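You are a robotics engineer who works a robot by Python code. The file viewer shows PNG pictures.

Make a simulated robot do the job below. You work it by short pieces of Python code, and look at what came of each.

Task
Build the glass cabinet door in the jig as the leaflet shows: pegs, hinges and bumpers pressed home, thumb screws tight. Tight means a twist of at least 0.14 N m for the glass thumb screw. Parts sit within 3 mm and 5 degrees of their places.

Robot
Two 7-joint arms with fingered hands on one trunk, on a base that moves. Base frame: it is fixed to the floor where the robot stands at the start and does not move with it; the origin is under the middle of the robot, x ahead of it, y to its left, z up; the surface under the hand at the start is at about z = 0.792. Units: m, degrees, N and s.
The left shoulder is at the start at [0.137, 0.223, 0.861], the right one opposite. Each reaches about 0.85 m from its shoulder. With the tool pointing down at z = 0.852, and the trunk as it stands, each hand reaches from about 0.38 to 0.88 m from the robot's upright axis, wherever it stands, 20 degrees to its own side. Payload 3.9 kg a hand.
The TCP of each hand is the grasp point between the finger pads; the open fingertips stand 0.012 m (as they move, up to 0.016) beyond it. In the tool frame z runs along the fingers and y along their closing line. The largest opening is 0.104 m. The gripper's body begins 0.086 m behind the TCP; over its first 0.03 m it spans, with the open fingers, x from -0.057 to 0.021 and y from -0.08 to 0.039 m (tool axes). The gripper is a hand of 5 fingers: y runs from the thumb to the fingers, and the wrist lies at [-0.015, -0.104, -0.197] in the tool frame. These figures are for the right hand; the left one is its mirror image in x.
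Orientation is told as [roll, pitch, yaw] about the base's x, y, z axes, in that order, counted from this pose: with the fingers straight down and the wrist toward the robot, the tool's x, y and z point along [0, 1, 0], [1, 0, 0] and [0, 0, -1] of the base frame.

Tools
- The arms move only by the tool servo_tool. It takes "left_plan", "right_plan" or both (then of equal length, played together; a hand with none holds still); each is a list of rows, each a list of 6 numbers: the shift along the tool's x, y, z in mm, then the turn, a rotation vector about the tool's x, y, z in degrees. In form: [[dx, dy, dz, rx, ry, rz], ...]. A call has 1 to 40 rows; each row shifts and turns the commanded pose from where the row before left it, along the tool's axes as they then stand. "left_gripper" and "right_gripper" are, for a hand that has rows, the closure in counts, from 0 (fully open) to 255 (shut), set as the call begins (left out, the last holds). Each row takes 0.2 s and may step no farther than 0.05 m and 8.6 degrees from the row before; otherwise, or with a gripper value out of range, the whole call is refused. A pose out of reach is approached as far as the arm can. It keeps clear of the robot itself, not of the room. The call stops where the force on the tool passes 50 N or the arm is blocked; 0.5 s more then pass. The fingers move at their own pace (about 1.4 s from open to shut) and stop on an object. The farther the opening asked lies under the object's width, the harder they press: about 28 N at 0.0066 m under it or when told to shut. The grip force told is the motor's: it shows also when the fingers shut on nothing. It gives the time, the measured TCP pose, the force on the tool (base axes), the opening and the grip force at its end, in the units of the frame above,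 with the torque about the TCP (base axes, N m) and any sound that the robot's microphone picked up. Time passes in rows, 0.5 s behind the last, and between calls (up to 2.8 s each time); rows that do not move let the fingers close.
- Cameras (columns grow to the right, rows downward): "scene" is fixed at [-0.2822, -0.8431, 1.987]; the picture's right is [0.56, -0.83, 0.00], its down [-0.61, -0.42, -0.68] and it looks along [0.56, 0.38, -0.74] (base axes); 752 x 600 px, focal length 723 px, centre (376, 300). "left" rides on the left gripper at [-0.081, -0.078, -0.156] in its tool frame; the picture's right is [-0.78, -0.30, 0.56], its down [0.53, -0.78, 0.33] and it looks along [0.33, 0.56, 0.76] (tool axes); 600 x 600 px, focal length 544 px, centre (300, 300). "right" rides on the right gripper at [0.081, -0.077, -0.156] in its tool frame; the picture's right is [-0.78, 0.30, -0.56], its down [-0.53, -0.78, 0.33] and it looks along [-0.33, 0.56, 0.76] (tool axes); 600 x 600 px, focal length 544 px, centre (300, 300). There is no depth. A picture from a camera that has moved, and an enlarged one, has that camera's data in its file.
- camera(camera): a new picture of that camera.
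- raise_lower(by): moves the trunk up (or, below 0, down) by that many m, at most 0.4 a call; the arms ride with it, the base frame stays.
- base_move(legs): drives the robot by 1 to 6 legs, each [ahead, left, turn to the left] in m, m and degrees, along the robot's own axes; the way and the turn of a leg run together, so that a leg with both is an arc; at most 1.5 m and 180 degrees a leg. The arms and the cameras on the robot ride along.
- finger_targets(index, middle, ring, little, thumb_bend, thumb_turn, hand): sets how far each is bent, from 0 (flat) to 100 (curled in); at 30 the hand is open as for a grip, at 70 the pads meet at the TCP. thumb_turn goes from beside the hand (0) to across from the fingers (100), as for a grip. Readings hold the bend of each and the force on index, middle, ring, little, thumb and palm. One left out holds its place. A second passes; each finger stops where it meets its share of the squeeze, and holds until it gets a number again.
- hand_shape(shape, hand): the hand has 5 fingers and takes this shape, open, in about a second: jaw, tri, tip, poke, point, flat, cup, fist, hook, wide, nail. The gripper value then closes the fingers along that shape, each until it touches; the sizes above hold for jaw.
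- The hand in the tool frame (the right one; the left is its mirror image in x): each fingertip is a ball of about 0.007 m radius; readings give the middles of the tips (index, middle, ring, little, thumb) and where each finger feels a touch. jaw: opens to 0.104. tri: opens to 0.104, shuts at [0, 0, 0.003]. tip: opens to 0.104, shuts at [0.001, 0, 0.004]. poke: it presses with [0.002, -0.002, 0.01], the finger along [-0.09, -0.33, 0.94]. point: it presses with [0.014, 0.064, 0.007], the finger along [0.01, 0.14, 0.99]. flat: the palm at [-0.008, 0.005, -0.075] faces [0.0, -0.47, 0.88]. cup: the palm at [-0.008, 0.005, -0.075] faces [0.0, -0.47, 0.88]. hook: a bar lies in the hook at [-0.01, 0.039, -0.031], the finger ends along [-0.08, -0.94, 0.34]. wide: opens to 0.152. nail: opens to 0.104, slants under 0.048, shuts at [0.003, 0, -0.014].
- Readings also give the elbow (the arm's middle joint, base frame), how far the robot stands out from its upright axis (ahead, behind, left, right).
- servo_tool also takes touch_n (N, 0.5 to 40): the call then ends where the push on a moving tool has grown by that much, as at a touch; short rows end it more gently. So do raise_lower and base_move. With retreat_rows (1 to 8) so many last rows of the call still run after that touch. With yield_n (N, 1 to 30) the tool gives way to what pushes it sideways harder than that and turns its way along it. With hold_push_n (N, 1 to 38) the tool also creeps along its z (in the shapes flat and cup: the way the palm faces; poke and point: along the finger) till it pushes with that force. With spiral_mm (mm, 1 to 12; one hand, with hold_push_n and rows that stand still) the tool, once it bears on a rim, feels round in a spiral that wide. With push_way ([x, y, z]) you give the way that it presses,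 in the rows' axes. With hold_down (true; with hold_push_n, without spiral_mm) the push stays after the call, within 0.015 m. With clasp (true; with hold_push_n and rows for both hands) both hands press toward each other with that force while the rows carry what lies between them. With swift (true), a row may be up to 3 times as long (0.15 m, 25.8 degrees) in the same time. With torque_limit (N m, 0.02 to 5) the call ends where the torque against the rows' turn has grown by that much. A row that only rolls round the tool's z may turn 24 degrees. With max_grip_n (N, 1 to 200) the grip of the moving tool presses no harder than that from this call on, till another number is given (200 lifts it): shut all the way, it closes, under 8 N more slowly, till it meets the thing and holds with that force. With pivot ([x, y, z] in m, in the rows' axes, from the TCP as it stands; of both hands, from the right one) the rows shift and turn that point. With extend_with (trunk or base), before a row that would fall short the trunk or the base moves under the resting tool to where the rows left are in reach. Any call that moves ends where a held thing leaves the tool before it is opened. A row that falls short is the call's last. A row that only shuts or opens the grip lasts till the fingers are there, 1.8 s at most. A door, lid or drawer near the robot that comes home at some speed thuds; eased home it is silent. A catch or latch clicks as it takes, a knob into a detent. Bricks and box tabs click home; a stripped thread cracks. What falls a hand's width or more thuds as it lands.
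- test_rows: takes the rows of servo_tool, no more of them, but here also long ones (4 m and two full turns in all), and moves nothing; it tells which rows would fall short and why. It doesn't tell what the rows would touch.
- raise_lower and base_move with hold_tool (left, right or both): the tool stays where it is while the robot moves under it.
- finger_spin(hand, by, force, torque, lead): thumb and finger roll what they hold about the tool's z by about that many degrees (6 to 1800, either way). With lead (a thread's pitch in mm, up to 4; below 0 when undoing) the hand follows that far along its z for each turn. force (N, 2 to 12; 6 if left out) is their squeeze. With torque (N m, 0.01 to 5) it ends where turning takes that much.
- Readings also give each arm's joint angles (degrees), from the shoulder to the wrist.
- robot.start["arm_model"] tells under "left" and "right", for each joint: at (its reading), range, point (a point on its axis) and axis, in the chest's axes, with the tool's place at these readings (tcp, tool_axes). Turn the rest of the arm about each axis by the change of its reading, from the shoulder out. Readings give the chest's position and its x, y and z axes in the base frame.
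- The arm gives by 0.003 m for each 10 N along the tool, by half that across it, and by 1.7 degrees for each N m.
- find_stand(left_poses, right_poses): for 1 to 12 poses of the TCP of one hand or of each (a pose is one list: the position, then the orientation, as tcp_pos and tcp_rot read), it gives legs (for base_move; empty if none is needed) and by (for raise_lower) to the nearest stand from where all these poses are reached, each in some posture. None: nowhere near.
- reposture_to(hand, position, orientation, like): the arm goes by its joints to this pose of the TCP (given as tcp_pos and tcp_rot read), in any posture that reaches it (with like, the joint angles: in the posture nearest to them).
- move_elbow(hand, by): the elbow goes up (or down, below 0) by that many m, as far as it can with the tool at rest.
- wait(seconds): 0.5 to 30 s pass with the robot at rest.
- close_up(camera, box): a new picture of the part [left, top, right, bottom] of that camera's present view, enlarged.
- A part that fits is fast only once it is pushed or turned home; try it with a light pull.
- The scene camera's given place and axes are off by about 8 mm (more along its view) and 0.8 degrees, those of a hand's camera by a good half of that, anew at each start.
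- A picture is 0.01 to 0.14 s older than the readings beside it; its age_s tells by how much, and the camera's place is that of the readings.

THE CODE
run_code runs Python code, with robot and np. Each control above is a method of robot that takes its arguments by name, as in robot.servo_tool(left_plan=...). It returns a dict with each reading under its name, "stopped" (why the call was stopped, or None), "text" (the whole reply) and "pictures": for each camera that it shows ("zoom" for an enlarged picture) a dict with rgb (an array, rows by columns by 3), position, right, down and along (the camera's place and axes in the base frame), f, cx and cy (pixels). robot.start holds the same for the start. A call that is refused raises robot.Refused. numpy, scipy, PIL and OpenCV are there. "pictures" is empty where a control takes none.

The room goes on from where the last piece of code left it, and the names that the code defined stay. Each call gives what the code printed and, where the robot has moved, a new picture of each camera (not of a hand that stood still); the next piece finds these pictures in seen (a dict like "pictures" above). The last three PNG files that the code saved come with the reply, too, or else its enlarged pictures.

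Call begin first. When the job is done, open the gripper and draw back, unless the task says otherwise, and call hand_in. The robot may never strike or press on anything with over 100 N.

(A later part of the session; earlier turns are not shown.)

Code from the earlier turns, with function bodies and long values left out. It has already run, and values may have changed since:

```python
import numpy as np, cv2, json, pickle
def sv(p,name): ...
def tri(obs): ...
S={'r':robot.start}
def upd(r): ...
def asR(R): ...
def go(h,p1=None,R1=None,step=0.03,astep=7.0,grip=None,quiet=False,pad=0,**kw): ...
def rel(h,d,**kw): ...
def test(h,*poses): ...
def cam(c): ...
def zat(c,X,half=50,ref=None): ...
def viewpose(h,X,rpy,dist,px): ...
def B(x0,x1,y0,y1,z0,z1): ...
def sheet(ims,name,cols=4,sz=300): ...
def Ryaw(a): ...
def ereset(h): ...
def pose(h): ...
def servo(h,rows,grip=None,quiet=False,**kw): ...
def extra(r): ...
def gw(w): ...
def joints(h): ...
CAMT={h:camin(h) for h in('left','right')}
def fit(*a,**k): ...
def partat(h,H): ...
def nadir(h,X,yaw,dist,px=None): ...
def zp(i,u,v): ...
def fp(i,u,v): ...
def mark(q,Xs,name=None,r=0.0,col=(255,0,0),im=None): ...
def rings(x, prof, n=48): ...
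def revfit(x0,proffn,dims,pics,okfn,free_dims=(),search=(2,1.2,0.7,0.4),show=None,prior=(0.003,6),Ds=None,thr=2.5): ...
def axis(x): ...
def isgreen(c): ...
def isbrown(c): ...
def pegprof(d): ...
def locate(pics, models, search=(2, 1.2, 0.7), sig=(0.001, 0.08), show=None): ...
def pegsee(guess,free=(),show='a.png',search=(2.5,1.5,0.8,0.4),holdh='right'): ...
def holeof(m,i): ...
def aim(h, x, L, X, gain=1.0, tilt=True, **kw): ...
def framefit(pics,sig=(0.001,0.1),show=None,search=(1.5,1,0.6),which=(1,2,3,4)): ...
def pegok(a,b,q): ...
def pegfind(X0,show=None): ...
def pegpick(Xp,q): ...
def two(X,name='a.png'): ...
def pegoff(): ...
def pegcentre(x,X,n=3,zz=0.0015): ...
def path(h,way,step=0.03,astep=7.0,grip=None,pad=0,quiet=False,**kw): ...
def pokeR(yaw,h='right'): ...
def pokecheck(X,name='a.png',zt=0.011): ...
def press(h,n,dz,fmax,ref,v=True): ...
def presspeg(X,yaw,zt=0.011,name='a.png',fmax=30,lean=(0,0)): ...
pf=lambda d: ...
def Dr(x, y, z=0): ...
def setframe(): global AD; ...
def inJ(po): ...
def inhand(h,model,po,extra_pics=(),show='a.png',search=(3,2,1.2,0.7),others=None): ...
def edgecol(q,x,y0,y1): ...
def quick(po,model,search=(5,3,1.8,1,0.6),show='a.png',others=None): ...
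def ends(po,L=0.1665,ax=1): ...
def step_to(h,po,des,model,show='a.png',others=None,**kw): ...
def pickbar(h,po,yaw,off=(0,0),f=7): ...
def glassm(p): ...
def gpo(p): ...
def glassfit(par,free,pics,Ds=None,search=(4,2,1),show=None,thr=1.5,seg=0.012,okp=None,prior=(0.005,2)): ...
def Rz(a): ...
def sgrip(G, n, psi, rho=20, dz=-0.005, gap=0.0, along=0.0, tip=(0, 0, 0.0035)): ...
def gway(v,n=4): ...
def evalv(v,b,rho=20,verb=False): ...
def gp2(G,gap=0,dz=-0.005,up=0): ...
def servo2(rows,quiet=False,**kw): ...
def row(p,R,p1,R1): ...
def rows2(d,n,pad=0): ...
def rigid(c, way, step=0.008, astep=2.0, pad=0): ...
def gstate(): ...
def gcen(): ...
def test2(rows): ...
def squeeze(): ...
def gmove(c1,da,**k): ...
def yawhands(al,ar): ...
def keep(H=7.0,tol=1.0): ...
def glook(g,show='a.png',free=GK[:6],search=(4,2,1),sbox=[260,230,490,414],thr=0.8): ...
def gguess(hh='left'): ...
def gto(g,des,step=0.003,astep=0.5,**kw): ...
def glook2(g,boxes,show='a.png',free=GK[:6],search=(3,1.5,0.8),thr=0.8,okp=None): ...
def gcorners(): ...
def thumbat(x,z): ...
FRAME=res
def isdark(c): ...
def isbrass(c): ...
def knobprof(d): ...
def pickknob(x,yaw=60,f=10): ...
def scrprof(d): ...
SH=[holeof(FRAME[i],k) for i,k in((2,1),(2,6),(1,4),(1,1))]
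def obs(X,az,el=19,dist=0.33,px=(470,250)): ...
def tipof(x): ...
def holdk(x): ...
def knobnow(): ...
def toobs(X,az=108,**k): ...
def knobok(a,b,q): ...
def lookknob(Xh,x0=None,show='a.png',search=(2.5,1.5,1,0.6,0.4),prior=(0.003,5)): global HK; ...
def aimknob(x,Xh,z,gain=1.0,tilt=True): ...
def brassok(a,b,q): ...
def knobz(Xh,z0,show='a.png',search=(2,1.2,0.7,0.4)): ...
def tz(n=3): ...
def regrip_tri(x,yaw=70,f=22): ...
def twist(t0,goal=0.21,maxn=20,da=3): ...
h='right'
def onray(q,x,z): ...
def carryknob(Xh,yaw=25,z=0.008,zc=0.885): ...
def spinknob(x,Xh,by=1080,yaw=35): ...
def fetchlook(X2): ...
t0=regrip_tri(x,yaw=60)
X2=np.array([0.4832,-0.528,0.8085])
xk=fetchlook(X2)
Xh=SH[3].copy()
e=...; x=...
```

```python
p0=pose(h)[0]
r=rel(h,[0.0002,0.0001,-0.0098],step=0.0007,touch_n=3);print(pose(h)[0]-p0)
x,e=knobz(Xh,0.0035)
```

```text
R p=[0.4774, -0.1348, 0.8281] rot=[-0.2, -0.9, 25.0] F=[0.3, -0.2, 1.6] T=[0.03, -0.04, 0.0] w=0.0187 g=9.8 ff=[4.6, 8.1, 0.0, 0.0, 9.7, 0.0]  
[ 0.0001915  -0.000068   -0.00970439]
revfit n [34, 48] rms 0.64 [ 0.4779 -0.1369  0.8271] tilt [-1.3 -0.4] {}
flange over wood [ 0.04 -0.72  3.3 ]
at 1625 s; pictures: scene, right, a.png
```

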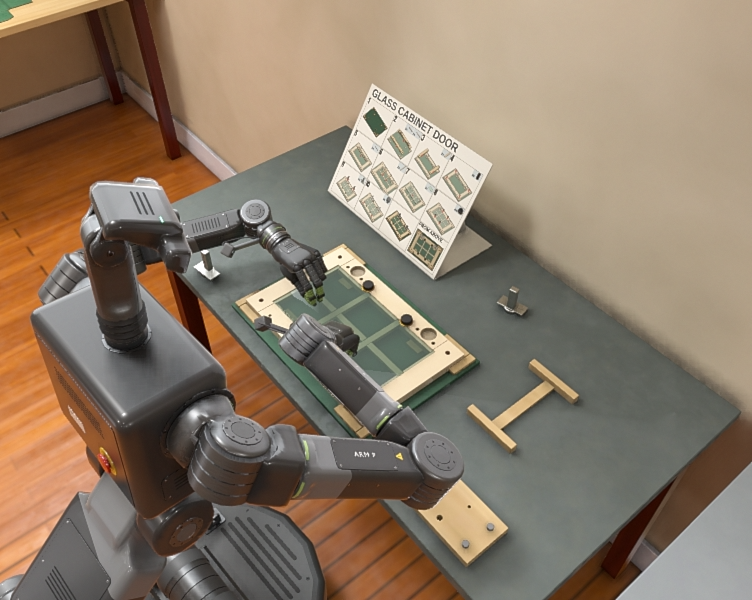

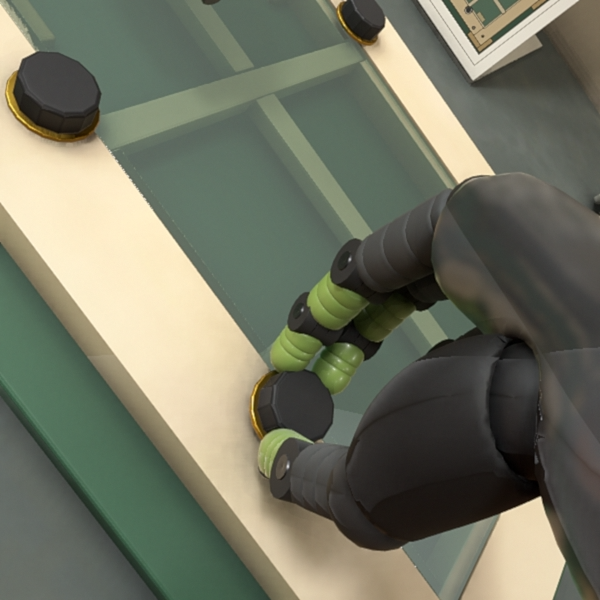

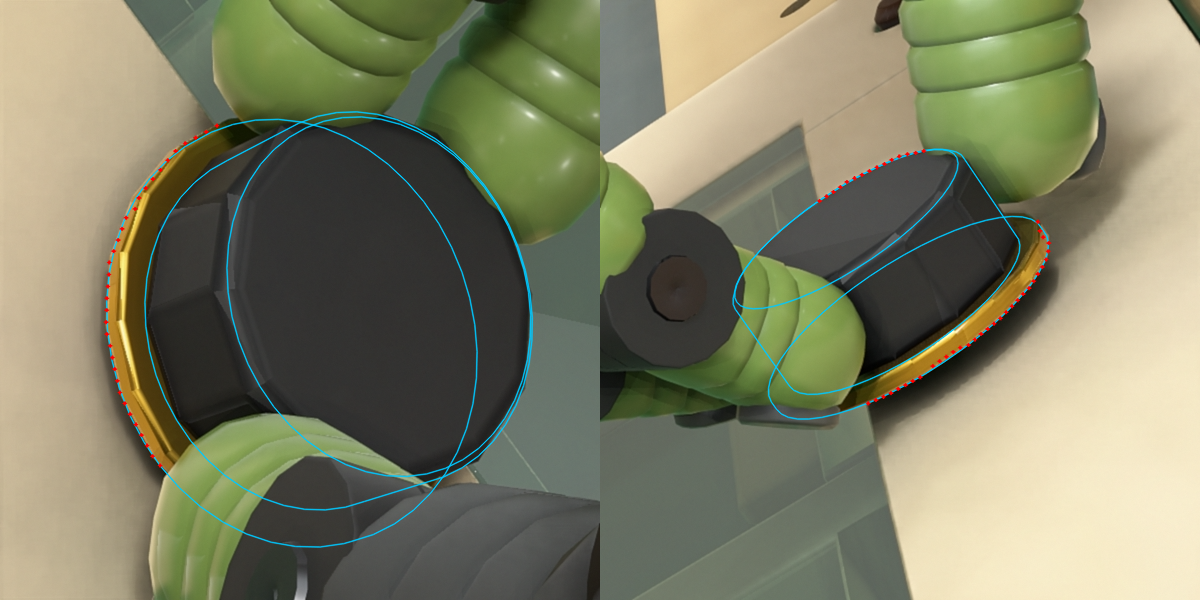

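```python
servo(h,[[0]*6]*5,grip=gw(0.036),quiet=True)
x,e=knobz(Xh,0.0033)
spinknob(x,np.r_[x[:2],Xh[2]],yaw=45)
r=robot.finger_spin(hand='right',by=1440,force=6,lead=1.0,torque=0.08);upd(r);print(extra(r))
ereset(h)
x,e=knobz(Xh,0.0008,show='b.png')
```

```text
revfit n [54, 69] rms 0.70 [ 0.4778 -0.1367  0.8273] tilt [-1.  -0.8] {}
flange over wood [-0.07 -0.45  3.47]
R p=[0.4776, -0.1346, 0.8478] rot=[-0.2, -0.9, 25.0] F=[-1.0, 0.5, 0.3] T=[0.03, 0.01, 0.02] w=0.0983 g=0.0 ff=[0.0, 0.0, 0.0, 0.0, 0.1, 0.0] None 
off [-0.5 -0.9  0.5]
R p=[0.4773, -0.1376, 0.8278] rot=[0.2, 0.4, 44.9] F=[0.7, -0.2, -0.4] T=[-0.01, 0.02, 0.04] w=0.0337 g=0.0 ff=[0.1, 0.0, 0.0, 0.0, 0.0, 0.0]
fingers rolled: 1099.0 | strokes: 28 | stopped: the twist at the wrist rose to the torque asked for
revfit n [67, 69] rms 0.76 [ 0.4777 -0.1364  0.8242] tilt [-1.7 -1.2] {}
flange over wood [-0.19 -0.17  0.37]
at 1704 s; pictures: scene, right, a.png, b.png
```

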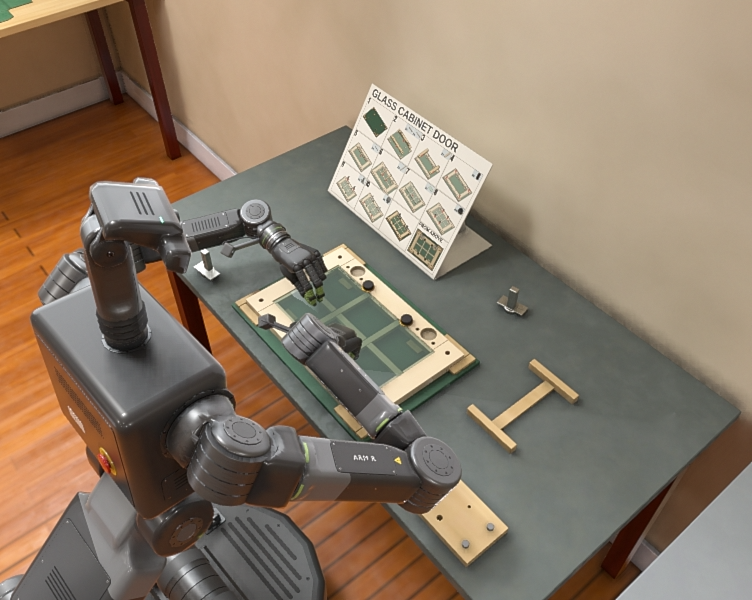

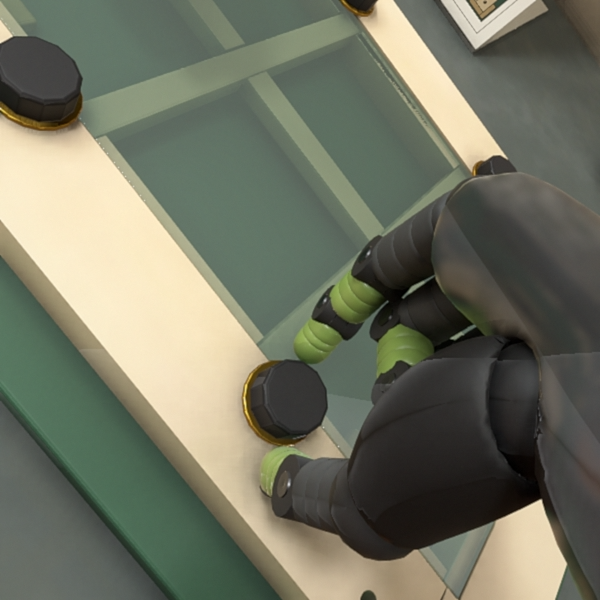

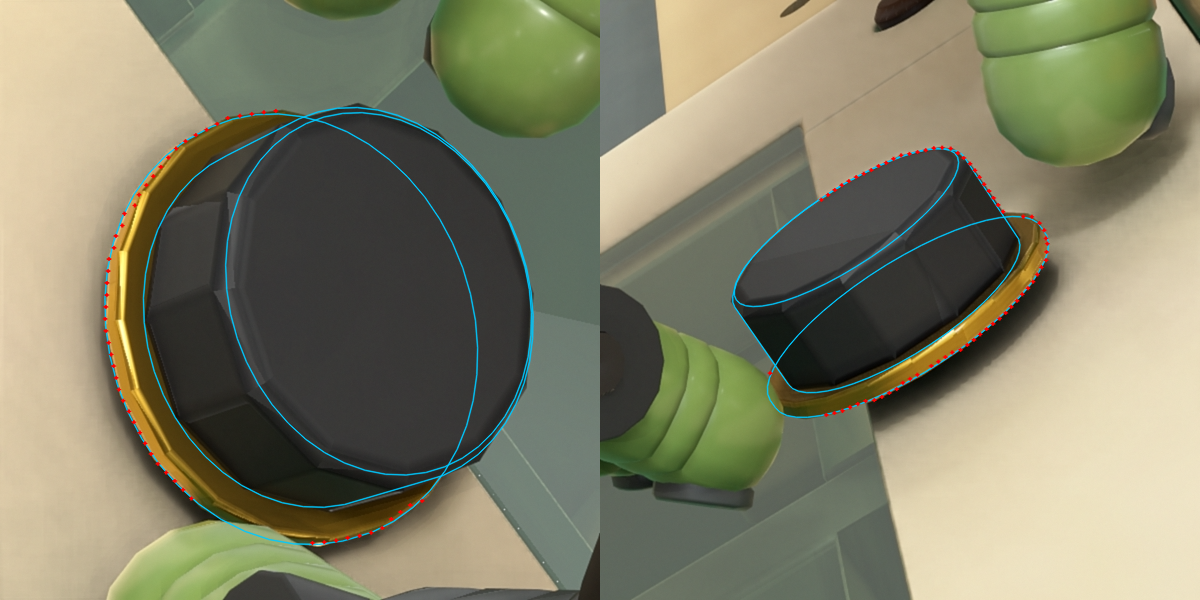

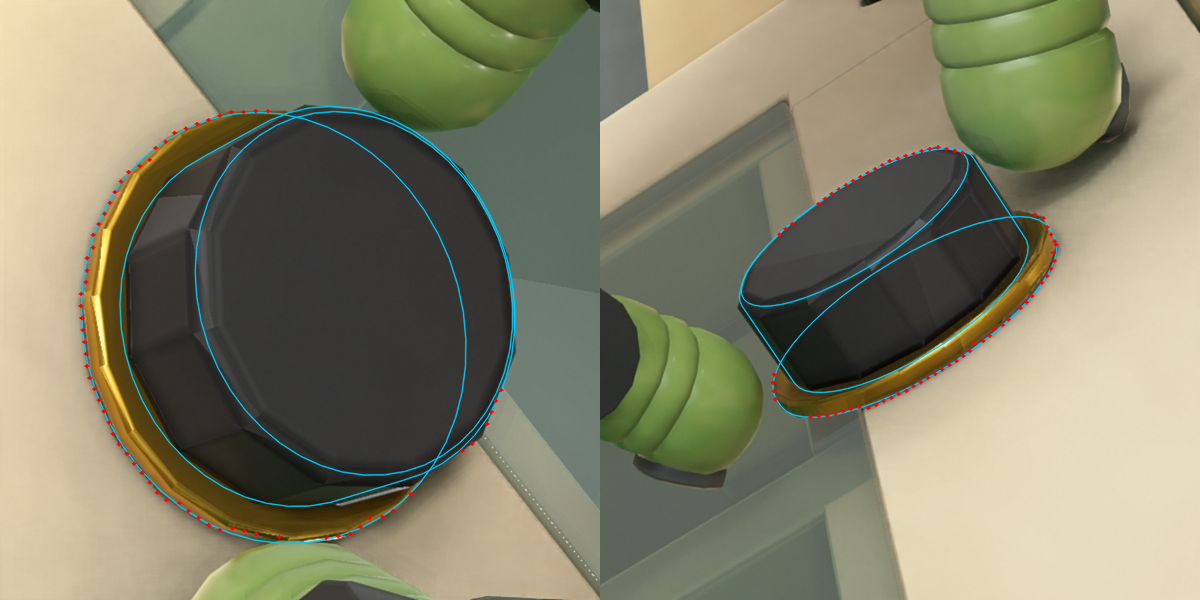

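```python
t0=regrip_tri(x,yaw=60)
t=twist(t0,goal=0.175,da=2)
print('hold',tz(4)-t0)
two(x[:3]-[0,0,0.005],'b.png')
```

```text
R p=[0.4785, -0.1388, 0.8447] rot=[0.7, 0.8, 22.8] F=[0.1, 0.9, 0.2] T=[-0.01, 0.03, 0.01] w=0.0937 g=0.0 ff=[0.1, 0.0, 0.0, 0.1, 0.0, 0.0] None 
R p=[0.4772, -0.1368, 0.8253] rot=[0.1, 0.0, 60.1] F=[-0.3, -0.2, -0.6] T=[0.01, 0.0, -0.01] w=0.0363 g=0.1 ff=[0.0, 0.1, 0.0, 0.0, 0.1, 0.0]
R p=[0.4768, -0.1368, 0.8251] rot=[0.1, 0.0, 60.2] F=[0.3, 2.6, 0.1] T=[0.06, -0.1, -0.04] w=0.0188 g=22.2 ff=[10.6, 11.9, 0.0, 0.0, 18.8, 0.1]  
[[0.0061, 0.0122, 0.0037], [-0.0053, 0.0137, 0.0091], None, None, [0.0002, -0.0118, 0.0028]]
2 T 0.011 F [-0.5  1.7  0.5] g 20.1 [8.0, 7.8, 0.0, 0.0, 12.7, 0.0] 
4 T 0.008 F [-0.7  2.6 -0.4] g 21.6 [12.3, 12.5, 0.1, 0.0, 18.4, 0.1] 
6 T 0.088 F [-1.3  2.8  1.1] g 22.3 [12.2, 10.6, 0.0, 0.0, 17.8, 0.0] 
8 T 0.118 F [-2.8  2.3  0.5] g 21.3 [11.1, 10.4, 0.0, 0.0, 18.5, 0.0] 
10 T 0.168 F [-0.7  4.   0. ] g 22.1 [12.1, 12.5, 0.0, 0.0, 17.9, 0.2] 
12 T 0.208 F [ 0.4  5.2 -0.5] g 22.4 [12.3, 12.5, 0.0, 0.0, 17.2, 0.1] 
hold 0.21500000000000008
at 1725 s; pictures: scene, right, b.png
```

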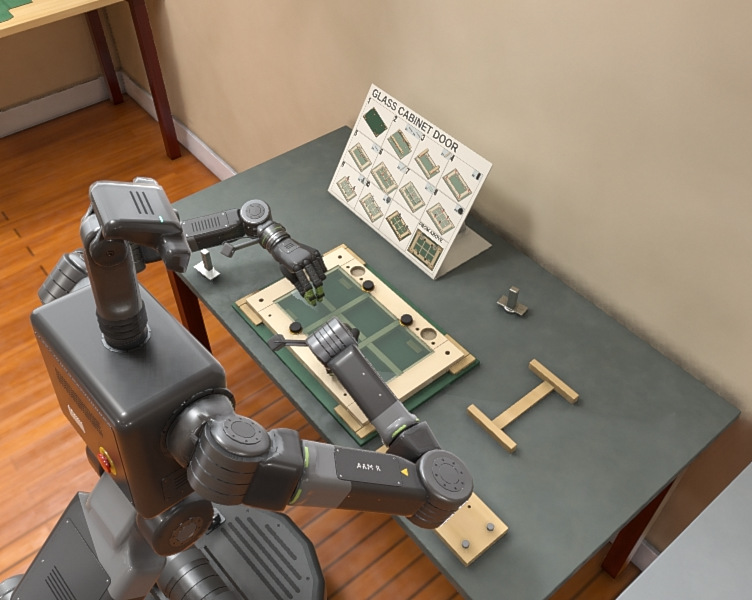

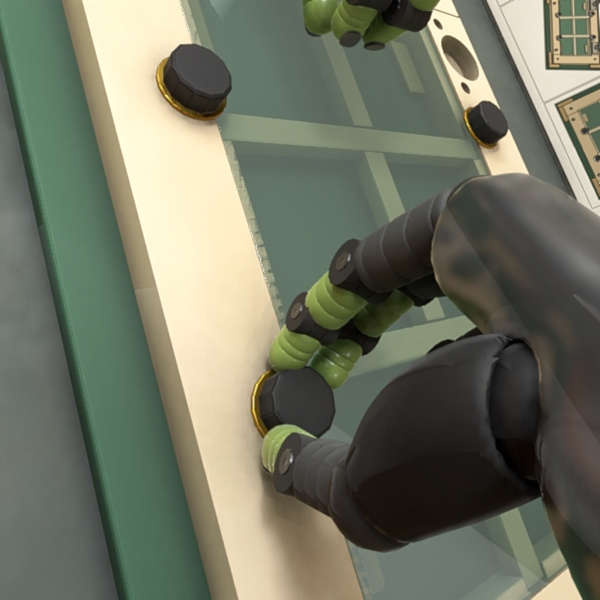

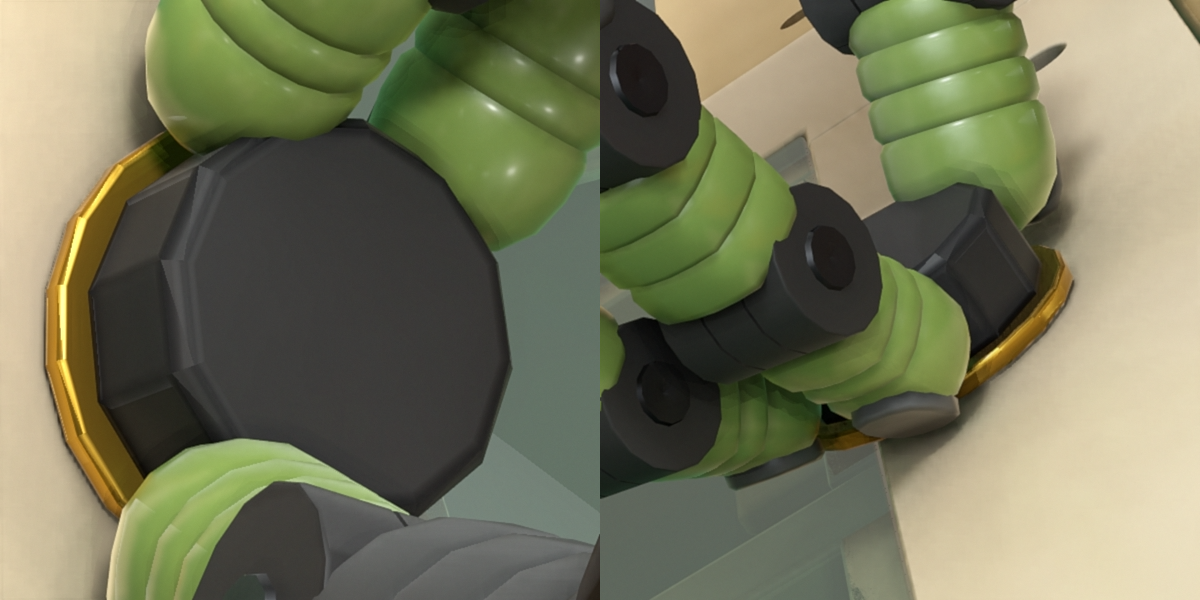

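```python
r=servo(h,[[0]*6]*6,grip=gw(0.040));print(tz(3)-t0)
rel(h,[0,0,0.06],step=0.012,quiet=True)
pl,Rl=pose('left')
r=go('left',pl+[0,0.05,0.07],Rl,step=0.02,quiet=True)
r=go('left',np.array([0.56,0.22,0.96]),Ryaw(-30),quiet=False)
HRp=np.array([0.895,-0.245,0.81])
for yaw in (30,60,90):
    for dist in (0.25,):
        P=viewpose('right',HRp,[0,-15,yaw],dist,(200,300));t=test(h,(np.array([0.6,-0.25,0.93]),Ryaw(50)),(P,[0,-15,yaw]));print(yaw,np.round(P,3),t['text'][:150].replace('\n',' '))
```

```text
R p=[0.4752, -0.1373, 0.8251] rot=[0.5, -0.2, 48.8] F=[0.6, -0.8, -0.3] T=[-0.02, -0.02, 0.0] w=0.0403 g=0.1 ff=[0.1, 0.1, 0.0, 0.1, 0.0, 0.0]  
-0.0025000000000000005
L p=[0.5607, 0.2234, 0.9603] rot=[-0.2, -0.1, -29.9] F=[0.7, -0.1, 0.1] T=[0.03, -0.02, -0.02] w=0.0109 g=0.1 ff=[0.0, 0.0, 0.1, 0.0, 0.0, 0.0]  
test 10 every row is in reach
right fingertips at the last pose, as now bent (base frame): [[0.762, -0.516, 0.864], [0.766, -0.533, 0.864], [0.723, -0.561, 0.913], [0.723, -0.573, 0.919], [0.712, -0.538, 0.85]]
30 [ 0.856 -0.305  0.859] every row is in reach right fingertips at the last pose, as now bent (base frame): [[0.762, -0.516, 0.864], [0.766, -0.533, 0.864], [0.723, -0.561, 0.
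test 11 right hand would fall short: row 10, 11 (row 10: the arm is stretched; short by 0.017 m and 1.0 degrees; the last pose is in reach with the trunk moved by -0.15 m; with extend_with the robot looks for a place from which the rows are in reach)
right fingertips at the last pose, as now bent (base frame): [[0.782, -0.527, 0.864], [0.793, -0.539, 0.864], [0.77, -0.585, 0.913], [0.776, -0.595, 0.919], [0.749, -0.57, 0.851]]
60 [ 0.891 -0.316  0.859] right hand would fall short: row 10, 11 (row 10: the arm is stretched; short by 0.017 m and 1.0 degrees; the last pose is in reach with the trunk move
test 11 right hand would fall short: row 9, 10, 11 (row 9: the arm is stretched; short by 0.042 m and 5.0 degrees; no clear posture reaches the last pose from here; it does with the base 0.2 m ahead and 0.0 to the left and the trunk moved by -0.15; with extend_with the robot looks for a place from which the rows are in reach)
right fingertips at the last pose, as now bent (base frame): [[0.804, -0.527, 0.864], [0.82, -0.531, 0.864], [0.823, -0.582, 0.913], [0.833, -0.588, 0.919], [0.797, -0.58, 0.851]]
90 [ 0.927 -0.309  0.859] right hand would fall short: row 9, 10, 11 (row 9: the arm is stretched; short by 0.042 m and 5.0 degrees; no clear posture reaches the last pose from
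at 1735 s; pictures: scene, right, left
```

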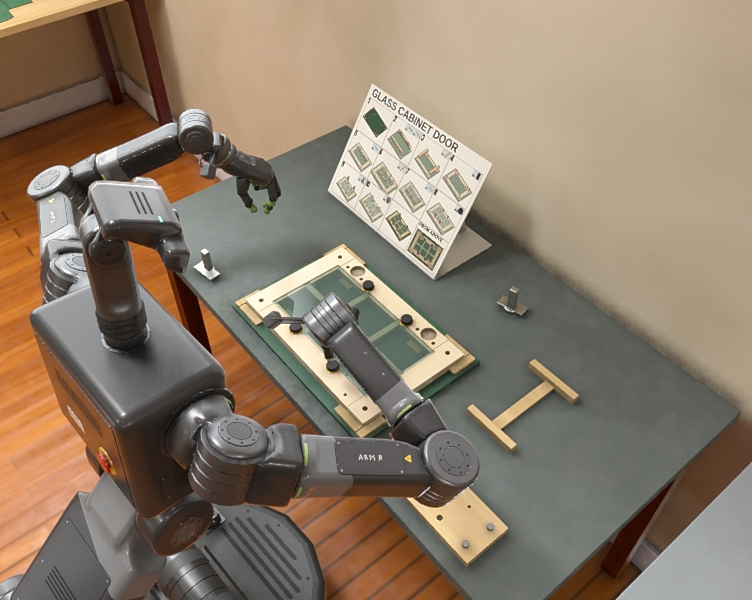

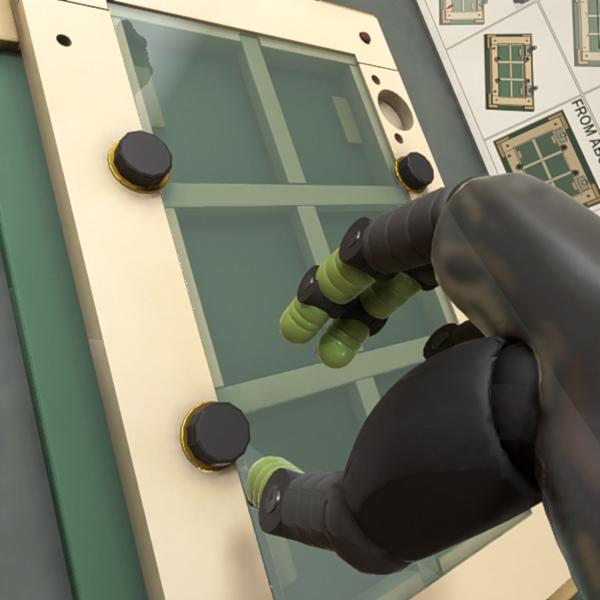

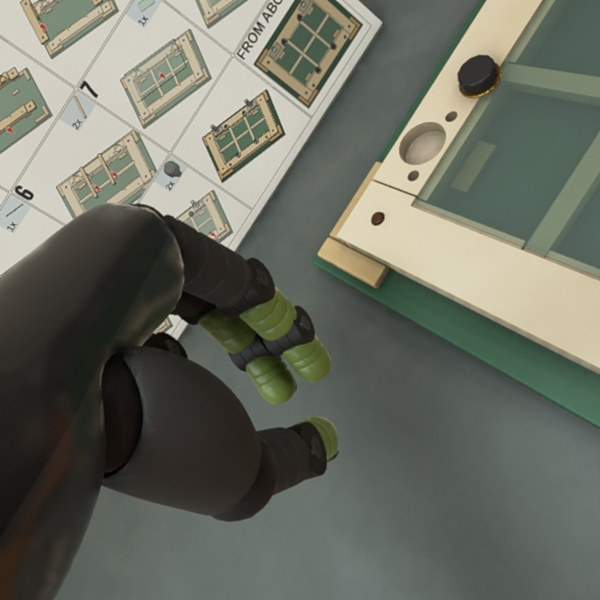

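```python
X9=np.array([0.85,0.30,0.83])
rp=[0,-25,20]
P=viewpose('left',X9,rp,0.33,(420,170));print(P)
t=test('left',(P,rp));print(t['text'][:100])
if 'every row' in t['text'] and P[0]<0.78 and P[2]>0.85:
    go('left',P,rp)
    q=cam('left');sv(zat('left',X9,110,q),'a.png')
P=viewpose('right',HRp,[0,-15,20],0.29,(200,280));print(P)
t=test(h,(np.array([0.6,-0.25,0.93]),Ryaw(40)),(P,[0,-15,20]))
if 'every row' in t['text'] and P[2]>0.865:
    path(h,[(np.array([0.6,-0.25,0.93]),Ryaw(40)),(P,[0,-15,20])],pad=1)
    q=cam('right');zHR1=zat('right',HRp,110,q);sv(zHR1,'b.png')
```

```text
[0.67626696 0.3156924  0.85555315]
test 7 every row is in reach
left fingertips at the last pose, as now bent (base frame): [[0.75, 0.107, 0.857], [0.748, 0.125, 0.857], [0.704, 0.138, 0.902], [0.7, 0.149, 0.908], [0.724, 0.115, 0.847]]
every row is in reach
left fingertips at the last pose, as now bent (base frame): [[0.75, 0.107, 0.8
L p=[0.6754, 0.3162, 0.8566] rot=[0.2, -25.1, 19.7] F=[0.1, -1.1, 0.0] T=[0.01, -0.01, 0.01] w=0.0109 g=0.2 ff=[0.0, 0.0, 0.0, 0.0, 0.0, 0.0]  
[ 0.81301253 -0.30725707  0.88109655]
test 9 every row is in reach
right fingertips at the last pose, as now bent (base frame): [[0.722, -0.511, 0.886], [0.723, -0.528, 0.886], [0.676, -0.548, 0.935], [0.674, -0.56, 0.941], [0.669, -0.523, 0.872]]
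R p=[0.8129, -0.3086, 0.8826] rot=[-0.1, -14.9, 19.9] F=[-0.6, -0.5, -0.8] T=[0.05, 0.03, -0.03] w=0.0403 g=0.0 ff=[0.1, 0.1, 0.0, 0.1, 0.0, 0.0]
at 1741 s; pictures: scene, right, left, a.png, b.png
```

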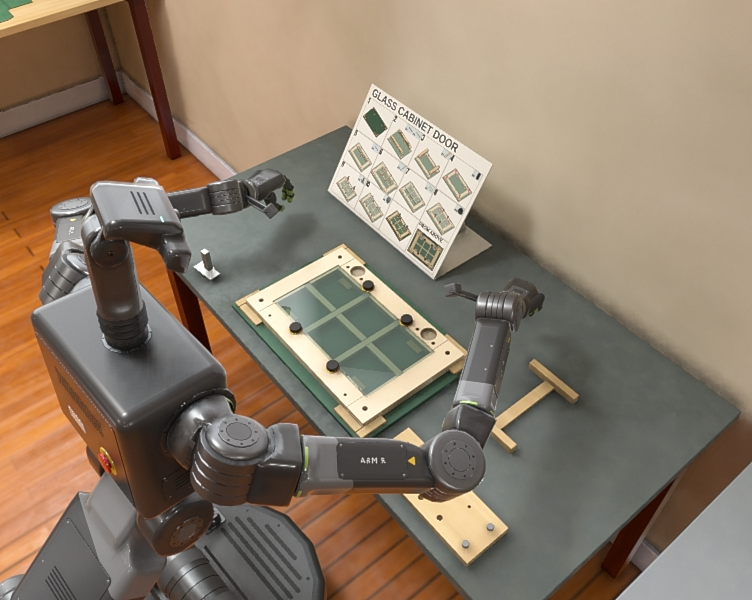

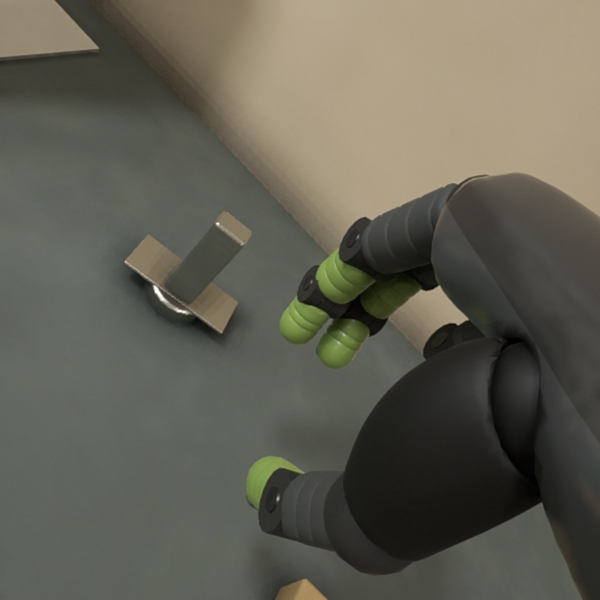

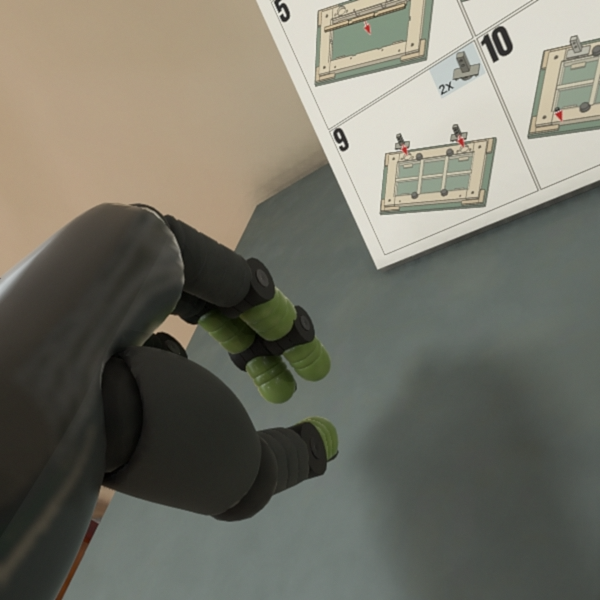

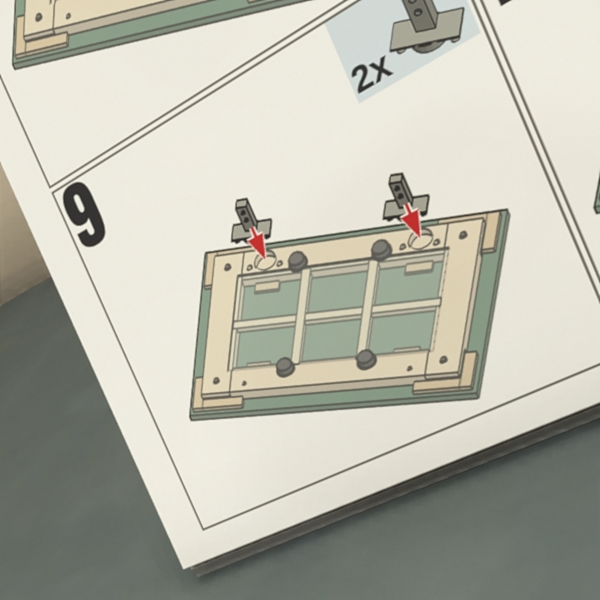

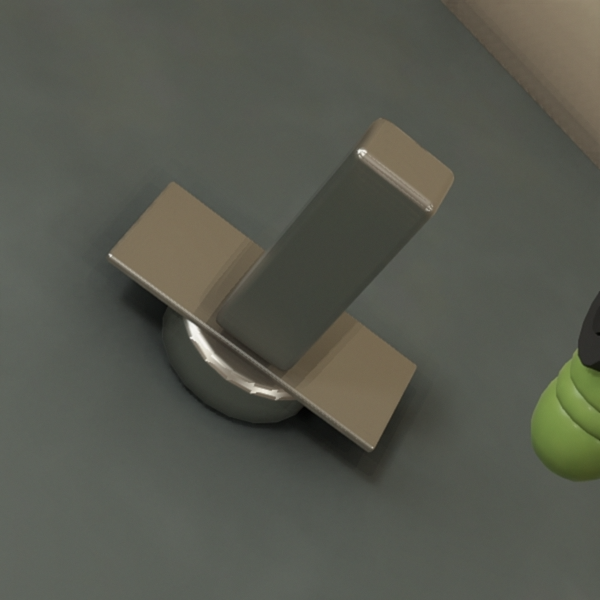

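```python
VH=[zHR1]
go('left',np.array([0.60,0.25,0.97]),Ryaw(-10),quiet=True)
for rp,dist,px in (([0,-35,20],0.30,(180,280)),([0,-20,-15],0.30,(200,260)),([0,-30,50],0.31,(200,250))):
    P=viewpose('right',HRp,rp,dist,px);print(np.round(P,3),'cam',np.round(P+asR(rp)@CAMT['right'][0],3))
    t=test(h,(P,rp))
    if 'every row' in t['text'] and (P[2]>0.875 or (P[2]>0.825 and np.hypot(*(P-HRp)[:2])>0.1)):
        p,_=pose(h);path(h,[(np.r_[(p[:2]+P[:2])/2,max(p[2],P[2])+0.01],None),(P,rp)],pad=1,quiet=True)
        q=cam('right');VH.append(zat('right',HRp+[0,0,0.005],90,q))
sheet(VH,'a.png',2,600)
```

```text
[ 0.791 -0.323  0.853] cam [ 0.626 -0.301  0.931]
test 3 every row is in reach
right fingertips at the last pose, as now bent (base frame): [[0.694, -0.519, 0.865], [0.695, -0.536, 0.865], [0.634, -0.557, 0.895], [0.631, -0.569, 0.899], [0.649, -0.531, 0.834]]
[ 0.772 -0.248  0.872] cam [ 0.674 -0.142  0.985]
test 5 every row is in reach
right fingertips at the last pose, as now bent (base frame): [[0.701, -0.458, 0.877], [0.692, -0.473, 0.877], [0.638, -0.46, 0.922], [0.63, -0.469, 0.927], [0.652, -0.439, 0.86]]
[ 0.834 -0.374  0.85 ] cam [ 0.685 -0.432  0.941]
test 9 every row is in reach
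right fingertips at the last pose, as now bent (base frame): [[0.714, -0.568, 0.861], [0.723, -0.582, 0.86], [0.684, -0.629, 0.895], [0.687, -0.641, 0.9], [0.679, -0.602, 0.834]]
at 1749 s; pictures: scene, right, left, a.png
```

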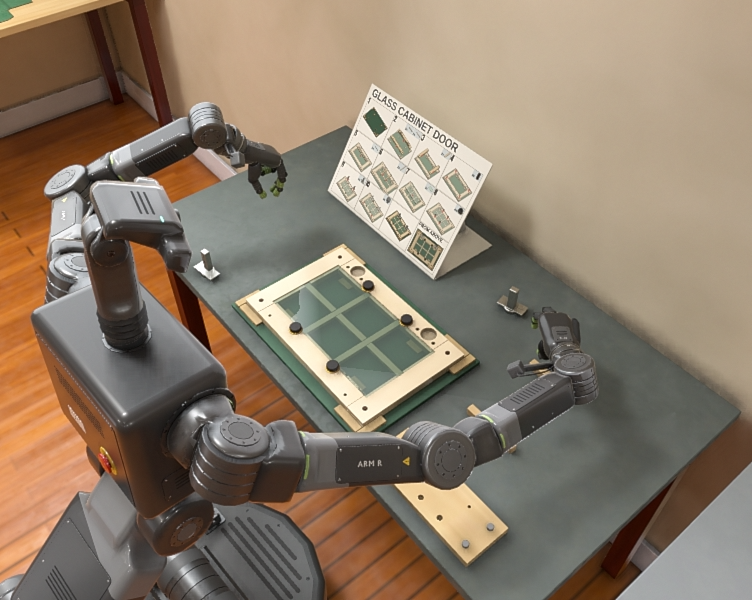

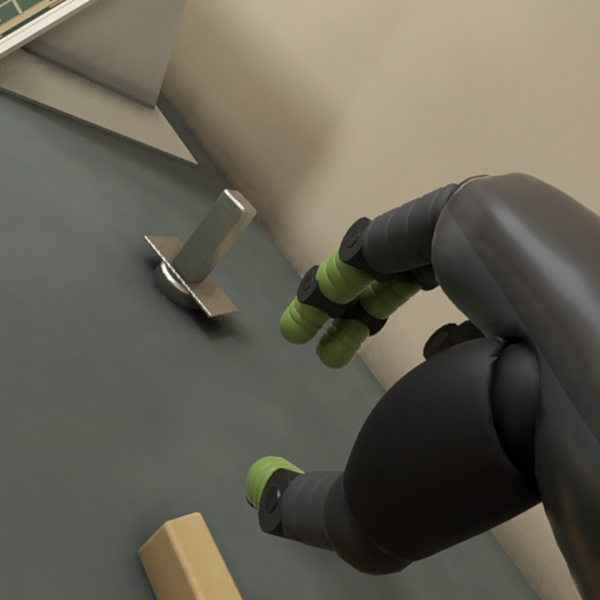

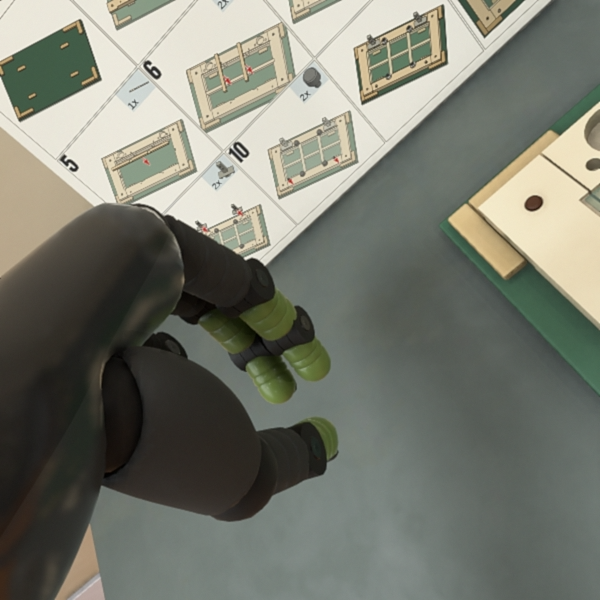

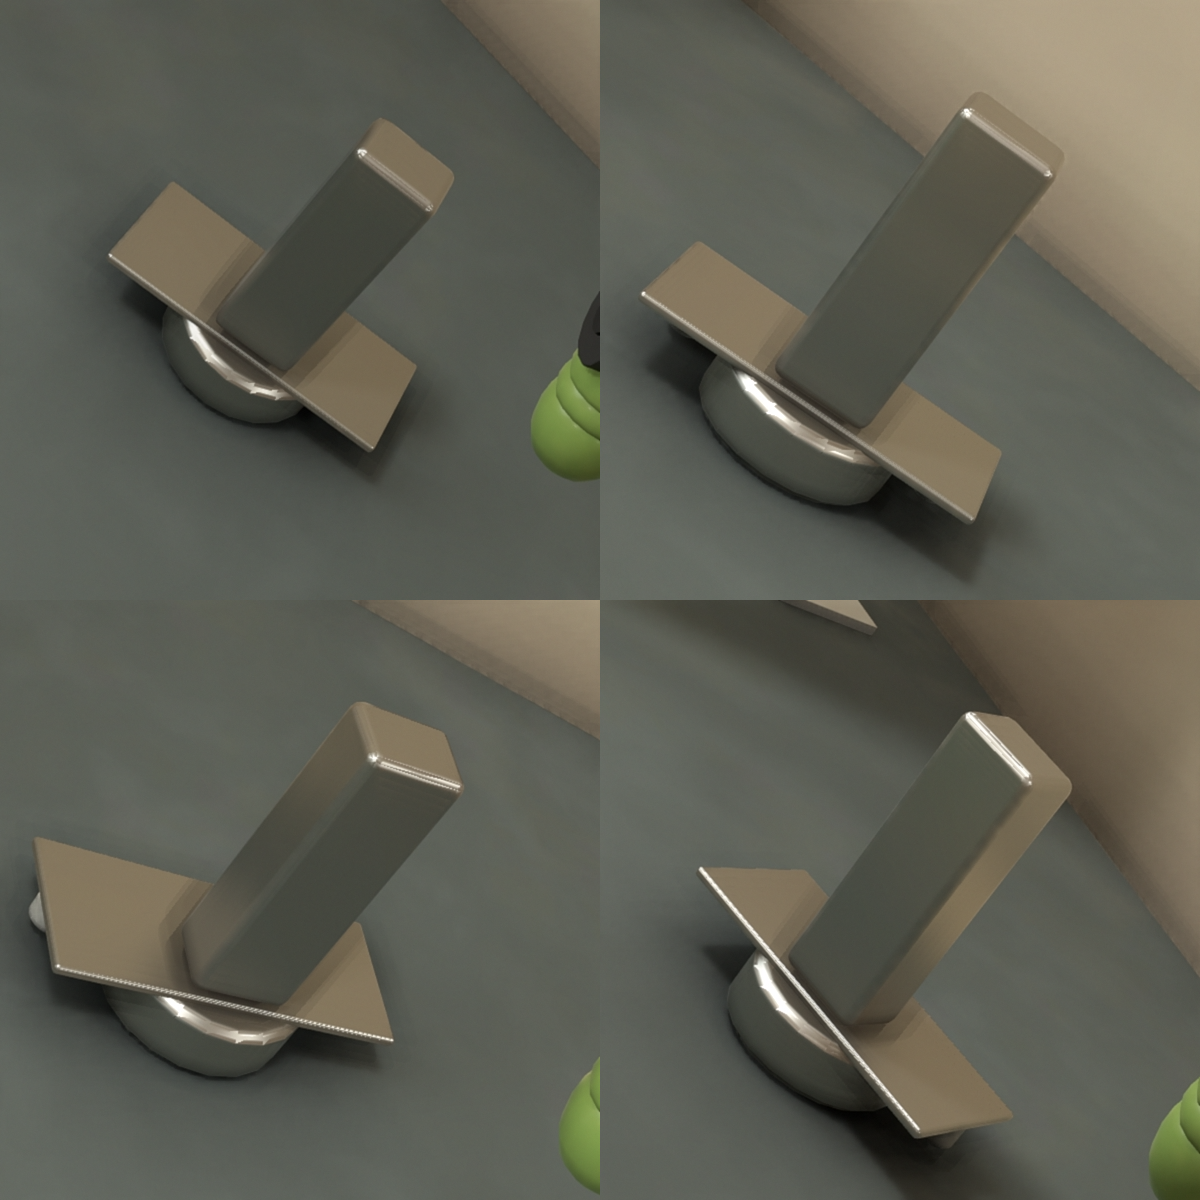

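```python
pts={'NL':[(109,256),(42,294),(57,368),(101,269)],'NR':[(372,451),(372,522),(393,441),(317,533)],'FL':[(173,181),(96,241),(35,237),(207,270)],'FR':[(417,367),(402,453),(361,324),(413,515)],
'aNL':[(361,153),(367,112),(374,158),(369,115)],'aNR':[(430,210),(450,175),(461,188),(429,182)],'aFL':[(380,118),(377,93),(358,102),(408,117)],'aFR':[(455,176),(464,152),(445,134),(472,184)]}
T3={}
for k,v in pts.items():
    o=tri([(q,a,b) for q,(a,b) in zip(VH,v)]);T3[k]=np.array(o[0] if isinstance(o,tuple) else o);print(k,o)
print(np.linalg.norm(T3['NL']-T3['NR']),np.linalg.norm(T3['NL']-T3['FL']),np.linalg.norm(T3['NR']-T3['FR']))
print(FRAME[2])
```

```text
NL (array([ 0.88343829, -0.2145494 ,  0.7925018 ]), [array([1.2, 5.3]), array([1.9, 0.8]), array([-4.6, -2.3]), array([ 0.4, -3.8])])
NR (array([ 0.89718718, -0.27626313,  0.79253399]), [array([0.1, 4.9]), array([ 2. , -0.4]), array([-4.3, -0.6]), array([ 2.2, -3.4])])
FL (array([ 0.91042116, -0.20815084,  0.79275559]), [array([1. , 5.4]), array([3.7, 0.5]), array([-5.3, -3.1]), array([-1. , -3.4])])
FR (array([ 0.92405671, -0.27025061,  0.79307481]), [array([0.5, 5.5]), array([1.8, 0.1]), array([-4.2, -2.1]), array([ 1.2, -3.7])])
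aNL (array([ 0.89059693, -0.23712335,  0.84794078]), [array([0. , 4.7]), array([1. , 0.1]), array([-3.4, -1.6]), array([ 1.7, -3.2])])
aNR (array([ 0.89371902, -0.25252259,  0.84797207]), [array([1.3, 5.2]), array([ 1.7, -0. ]), array([-5., -1.]), array([ 1.2, -4.1])])
aFL (array([ 0.90131673, -0.23406639,  0.84841354]), [array([1.2, 5.6]), array([ 2.4, -1.4]), array([-5.6, -0.8]), array([ 0.9, -3.3])])
aFR (array([ 0.90510799, -0.25020245,  0.84873977]), [array([-0.5,  4.4]), array([2. , 1.7]), array([-3.4, -2.7]), array([ 0.9, -3.9])])
0.06322671862138178 0.027732308797942803 0.027539324049844816
([0.6883539819634789, -0.07262914922436192, 0.7936, 0, 0, 179.48783867913437], {'add': [[-0.025, -0.21, 0, 0.025, 0.21, 0.0185]], 'sub': [[-0.027000000000000003, 0.15953197131332444, 0.009, 0.027000000000000003, 0.212, 0.020499999999999997], [-0.027000000000000003, -0.212, 0.009, 0.027000000000000003, -0.15953197131332444, 0.020499999999999997], [0.017970857635859833, -0.16153197131332445, 0.015245756785195526, 0.027000000000000003, 0.16153197131332445, 0.020499999999999997], [0.01799807974689325, -0.060783069561902846, 0.005165114179517677, 0.027000000000000003, -0.04578507096648874, 0.020499999999999997], [0.01799807974689325, 0.04578507096648874, 0.005165114179517677, 0.027000000000000003, 0.060783069561902846, 0.020499999999999997]], 'holes': [(0, -0.185, 0.009, 0.005103773652425107), (0.010670510859957386, -0.06571974633902071, 0.0185, 0.002895157082650084), (-0.0032776832209613425, -0.12192278624790627, 0.0185, 0.017682100273276134), (0.006320866159748671, -0.14694224716031126, 0.0185, 0.003954791960582082), (0.006320866159748671, -0.09690332533550128, 0.0185, 0.003954791960582082), (0, 0.185, 0.009, 0.005103773652425107), (0.010670510859957386, 0.06571974633902071, 0.0185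, 0.002895157082650084), (-0.0032776832209613425, 0.12192278624790627, 0.0185, 0.017682100273276134), (0.006320866159748671, 0.14694224716031126, 0.0185, 0.003954791960582082), (0.006320866159748671, 0.09690332533550128, 0.0185, 0.003954791960582082)]})
at 1749 s; pictures: none, as the robot has not moved
```

```python
def hmodel(p):
    return {'add':[B(p['px0'],p['px1'],-p['pw'],p['pw'],0,p['pt']),B(-p['at'],p['at'],-p['aw'],p['aw'],p['pt'],p['ah'])],'sub':[],'holes':[]}
HP=dict(x=0.8977,y=-0.2435,z=0.7912,a_=12.7,px0=-0.0078,px1=0.0202,pw=0.032,pt=0.0015,at=0.0066,aw=0.0086,ah=0.0572)
def fn(p): return [([p['x'],p['y'],p['z'],0,0,p['a_']],hmodel(p))]
out=fit(fn,HP,['x','y','z','a_','px0','px1','pw','at','aw','ah'],VH,search=(2,1.2,0.7,0.4),sig=(0.001,0.1),show='a.png',verbose=True)
print(out)
```

```text
fit n= [81, 90, 86, 92] rms 0.32 x=0.8976(1.2) y=-0.2436(0.6) z=0.7907(1.0) a_=12.93(0.15) px0=-0.0068(0.2) px1=0.0216(0.2) pw=0.0320(0.2) at=0.0058(0.1) aw=0.0088(0.1) ah=0.0578(0.3)
 view shifts [[-0.06, -0.74, -0.46, 0.04, 0.03, -0.03], [0.41, -0.14, -0.17, 0.02, 0.03, -0.01], [0.01, 0.73, 0.51, 0.02, -0.03, 0.03], [-0.35, 0.15, 0.13, 0.01, -0.01, 0.01]]
{'x': 0.8976481205560635, 'y': -0.24361007442789764, 'z': 0.7906914877579092, 'a_': 12.92965009421579, 'px0': -0.006768817468133223, 'px1': 0.021603648697712165, 'pw': 0.03198645720758745, 'pt': 0.0015, 'at': 0.005788007739683864, 'aw': 0.008823286463223308, 'ah': 0.05775588621962474, '_D': array([[-0.00006422, -0.00073616, -0.00045996,  0.00061485,  0.0004488 , -0.00044338],
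       [ 0.00040638, -0.00014337, -0.00017328,  0.00028912,  0.00043942, -0.00010177],
       [ 0.0000115 ,  0.000731  ,  0.00050649,  0.00033453, -0.00050891,  0.00051385],
       [-0.00035196,  0.00014845,  0.00013403,  0.00019819, -0.00014766,  0.00015032]]), '_gi': [0, 1, 2, 3]}
at 1749 s; pictures: a.png
```

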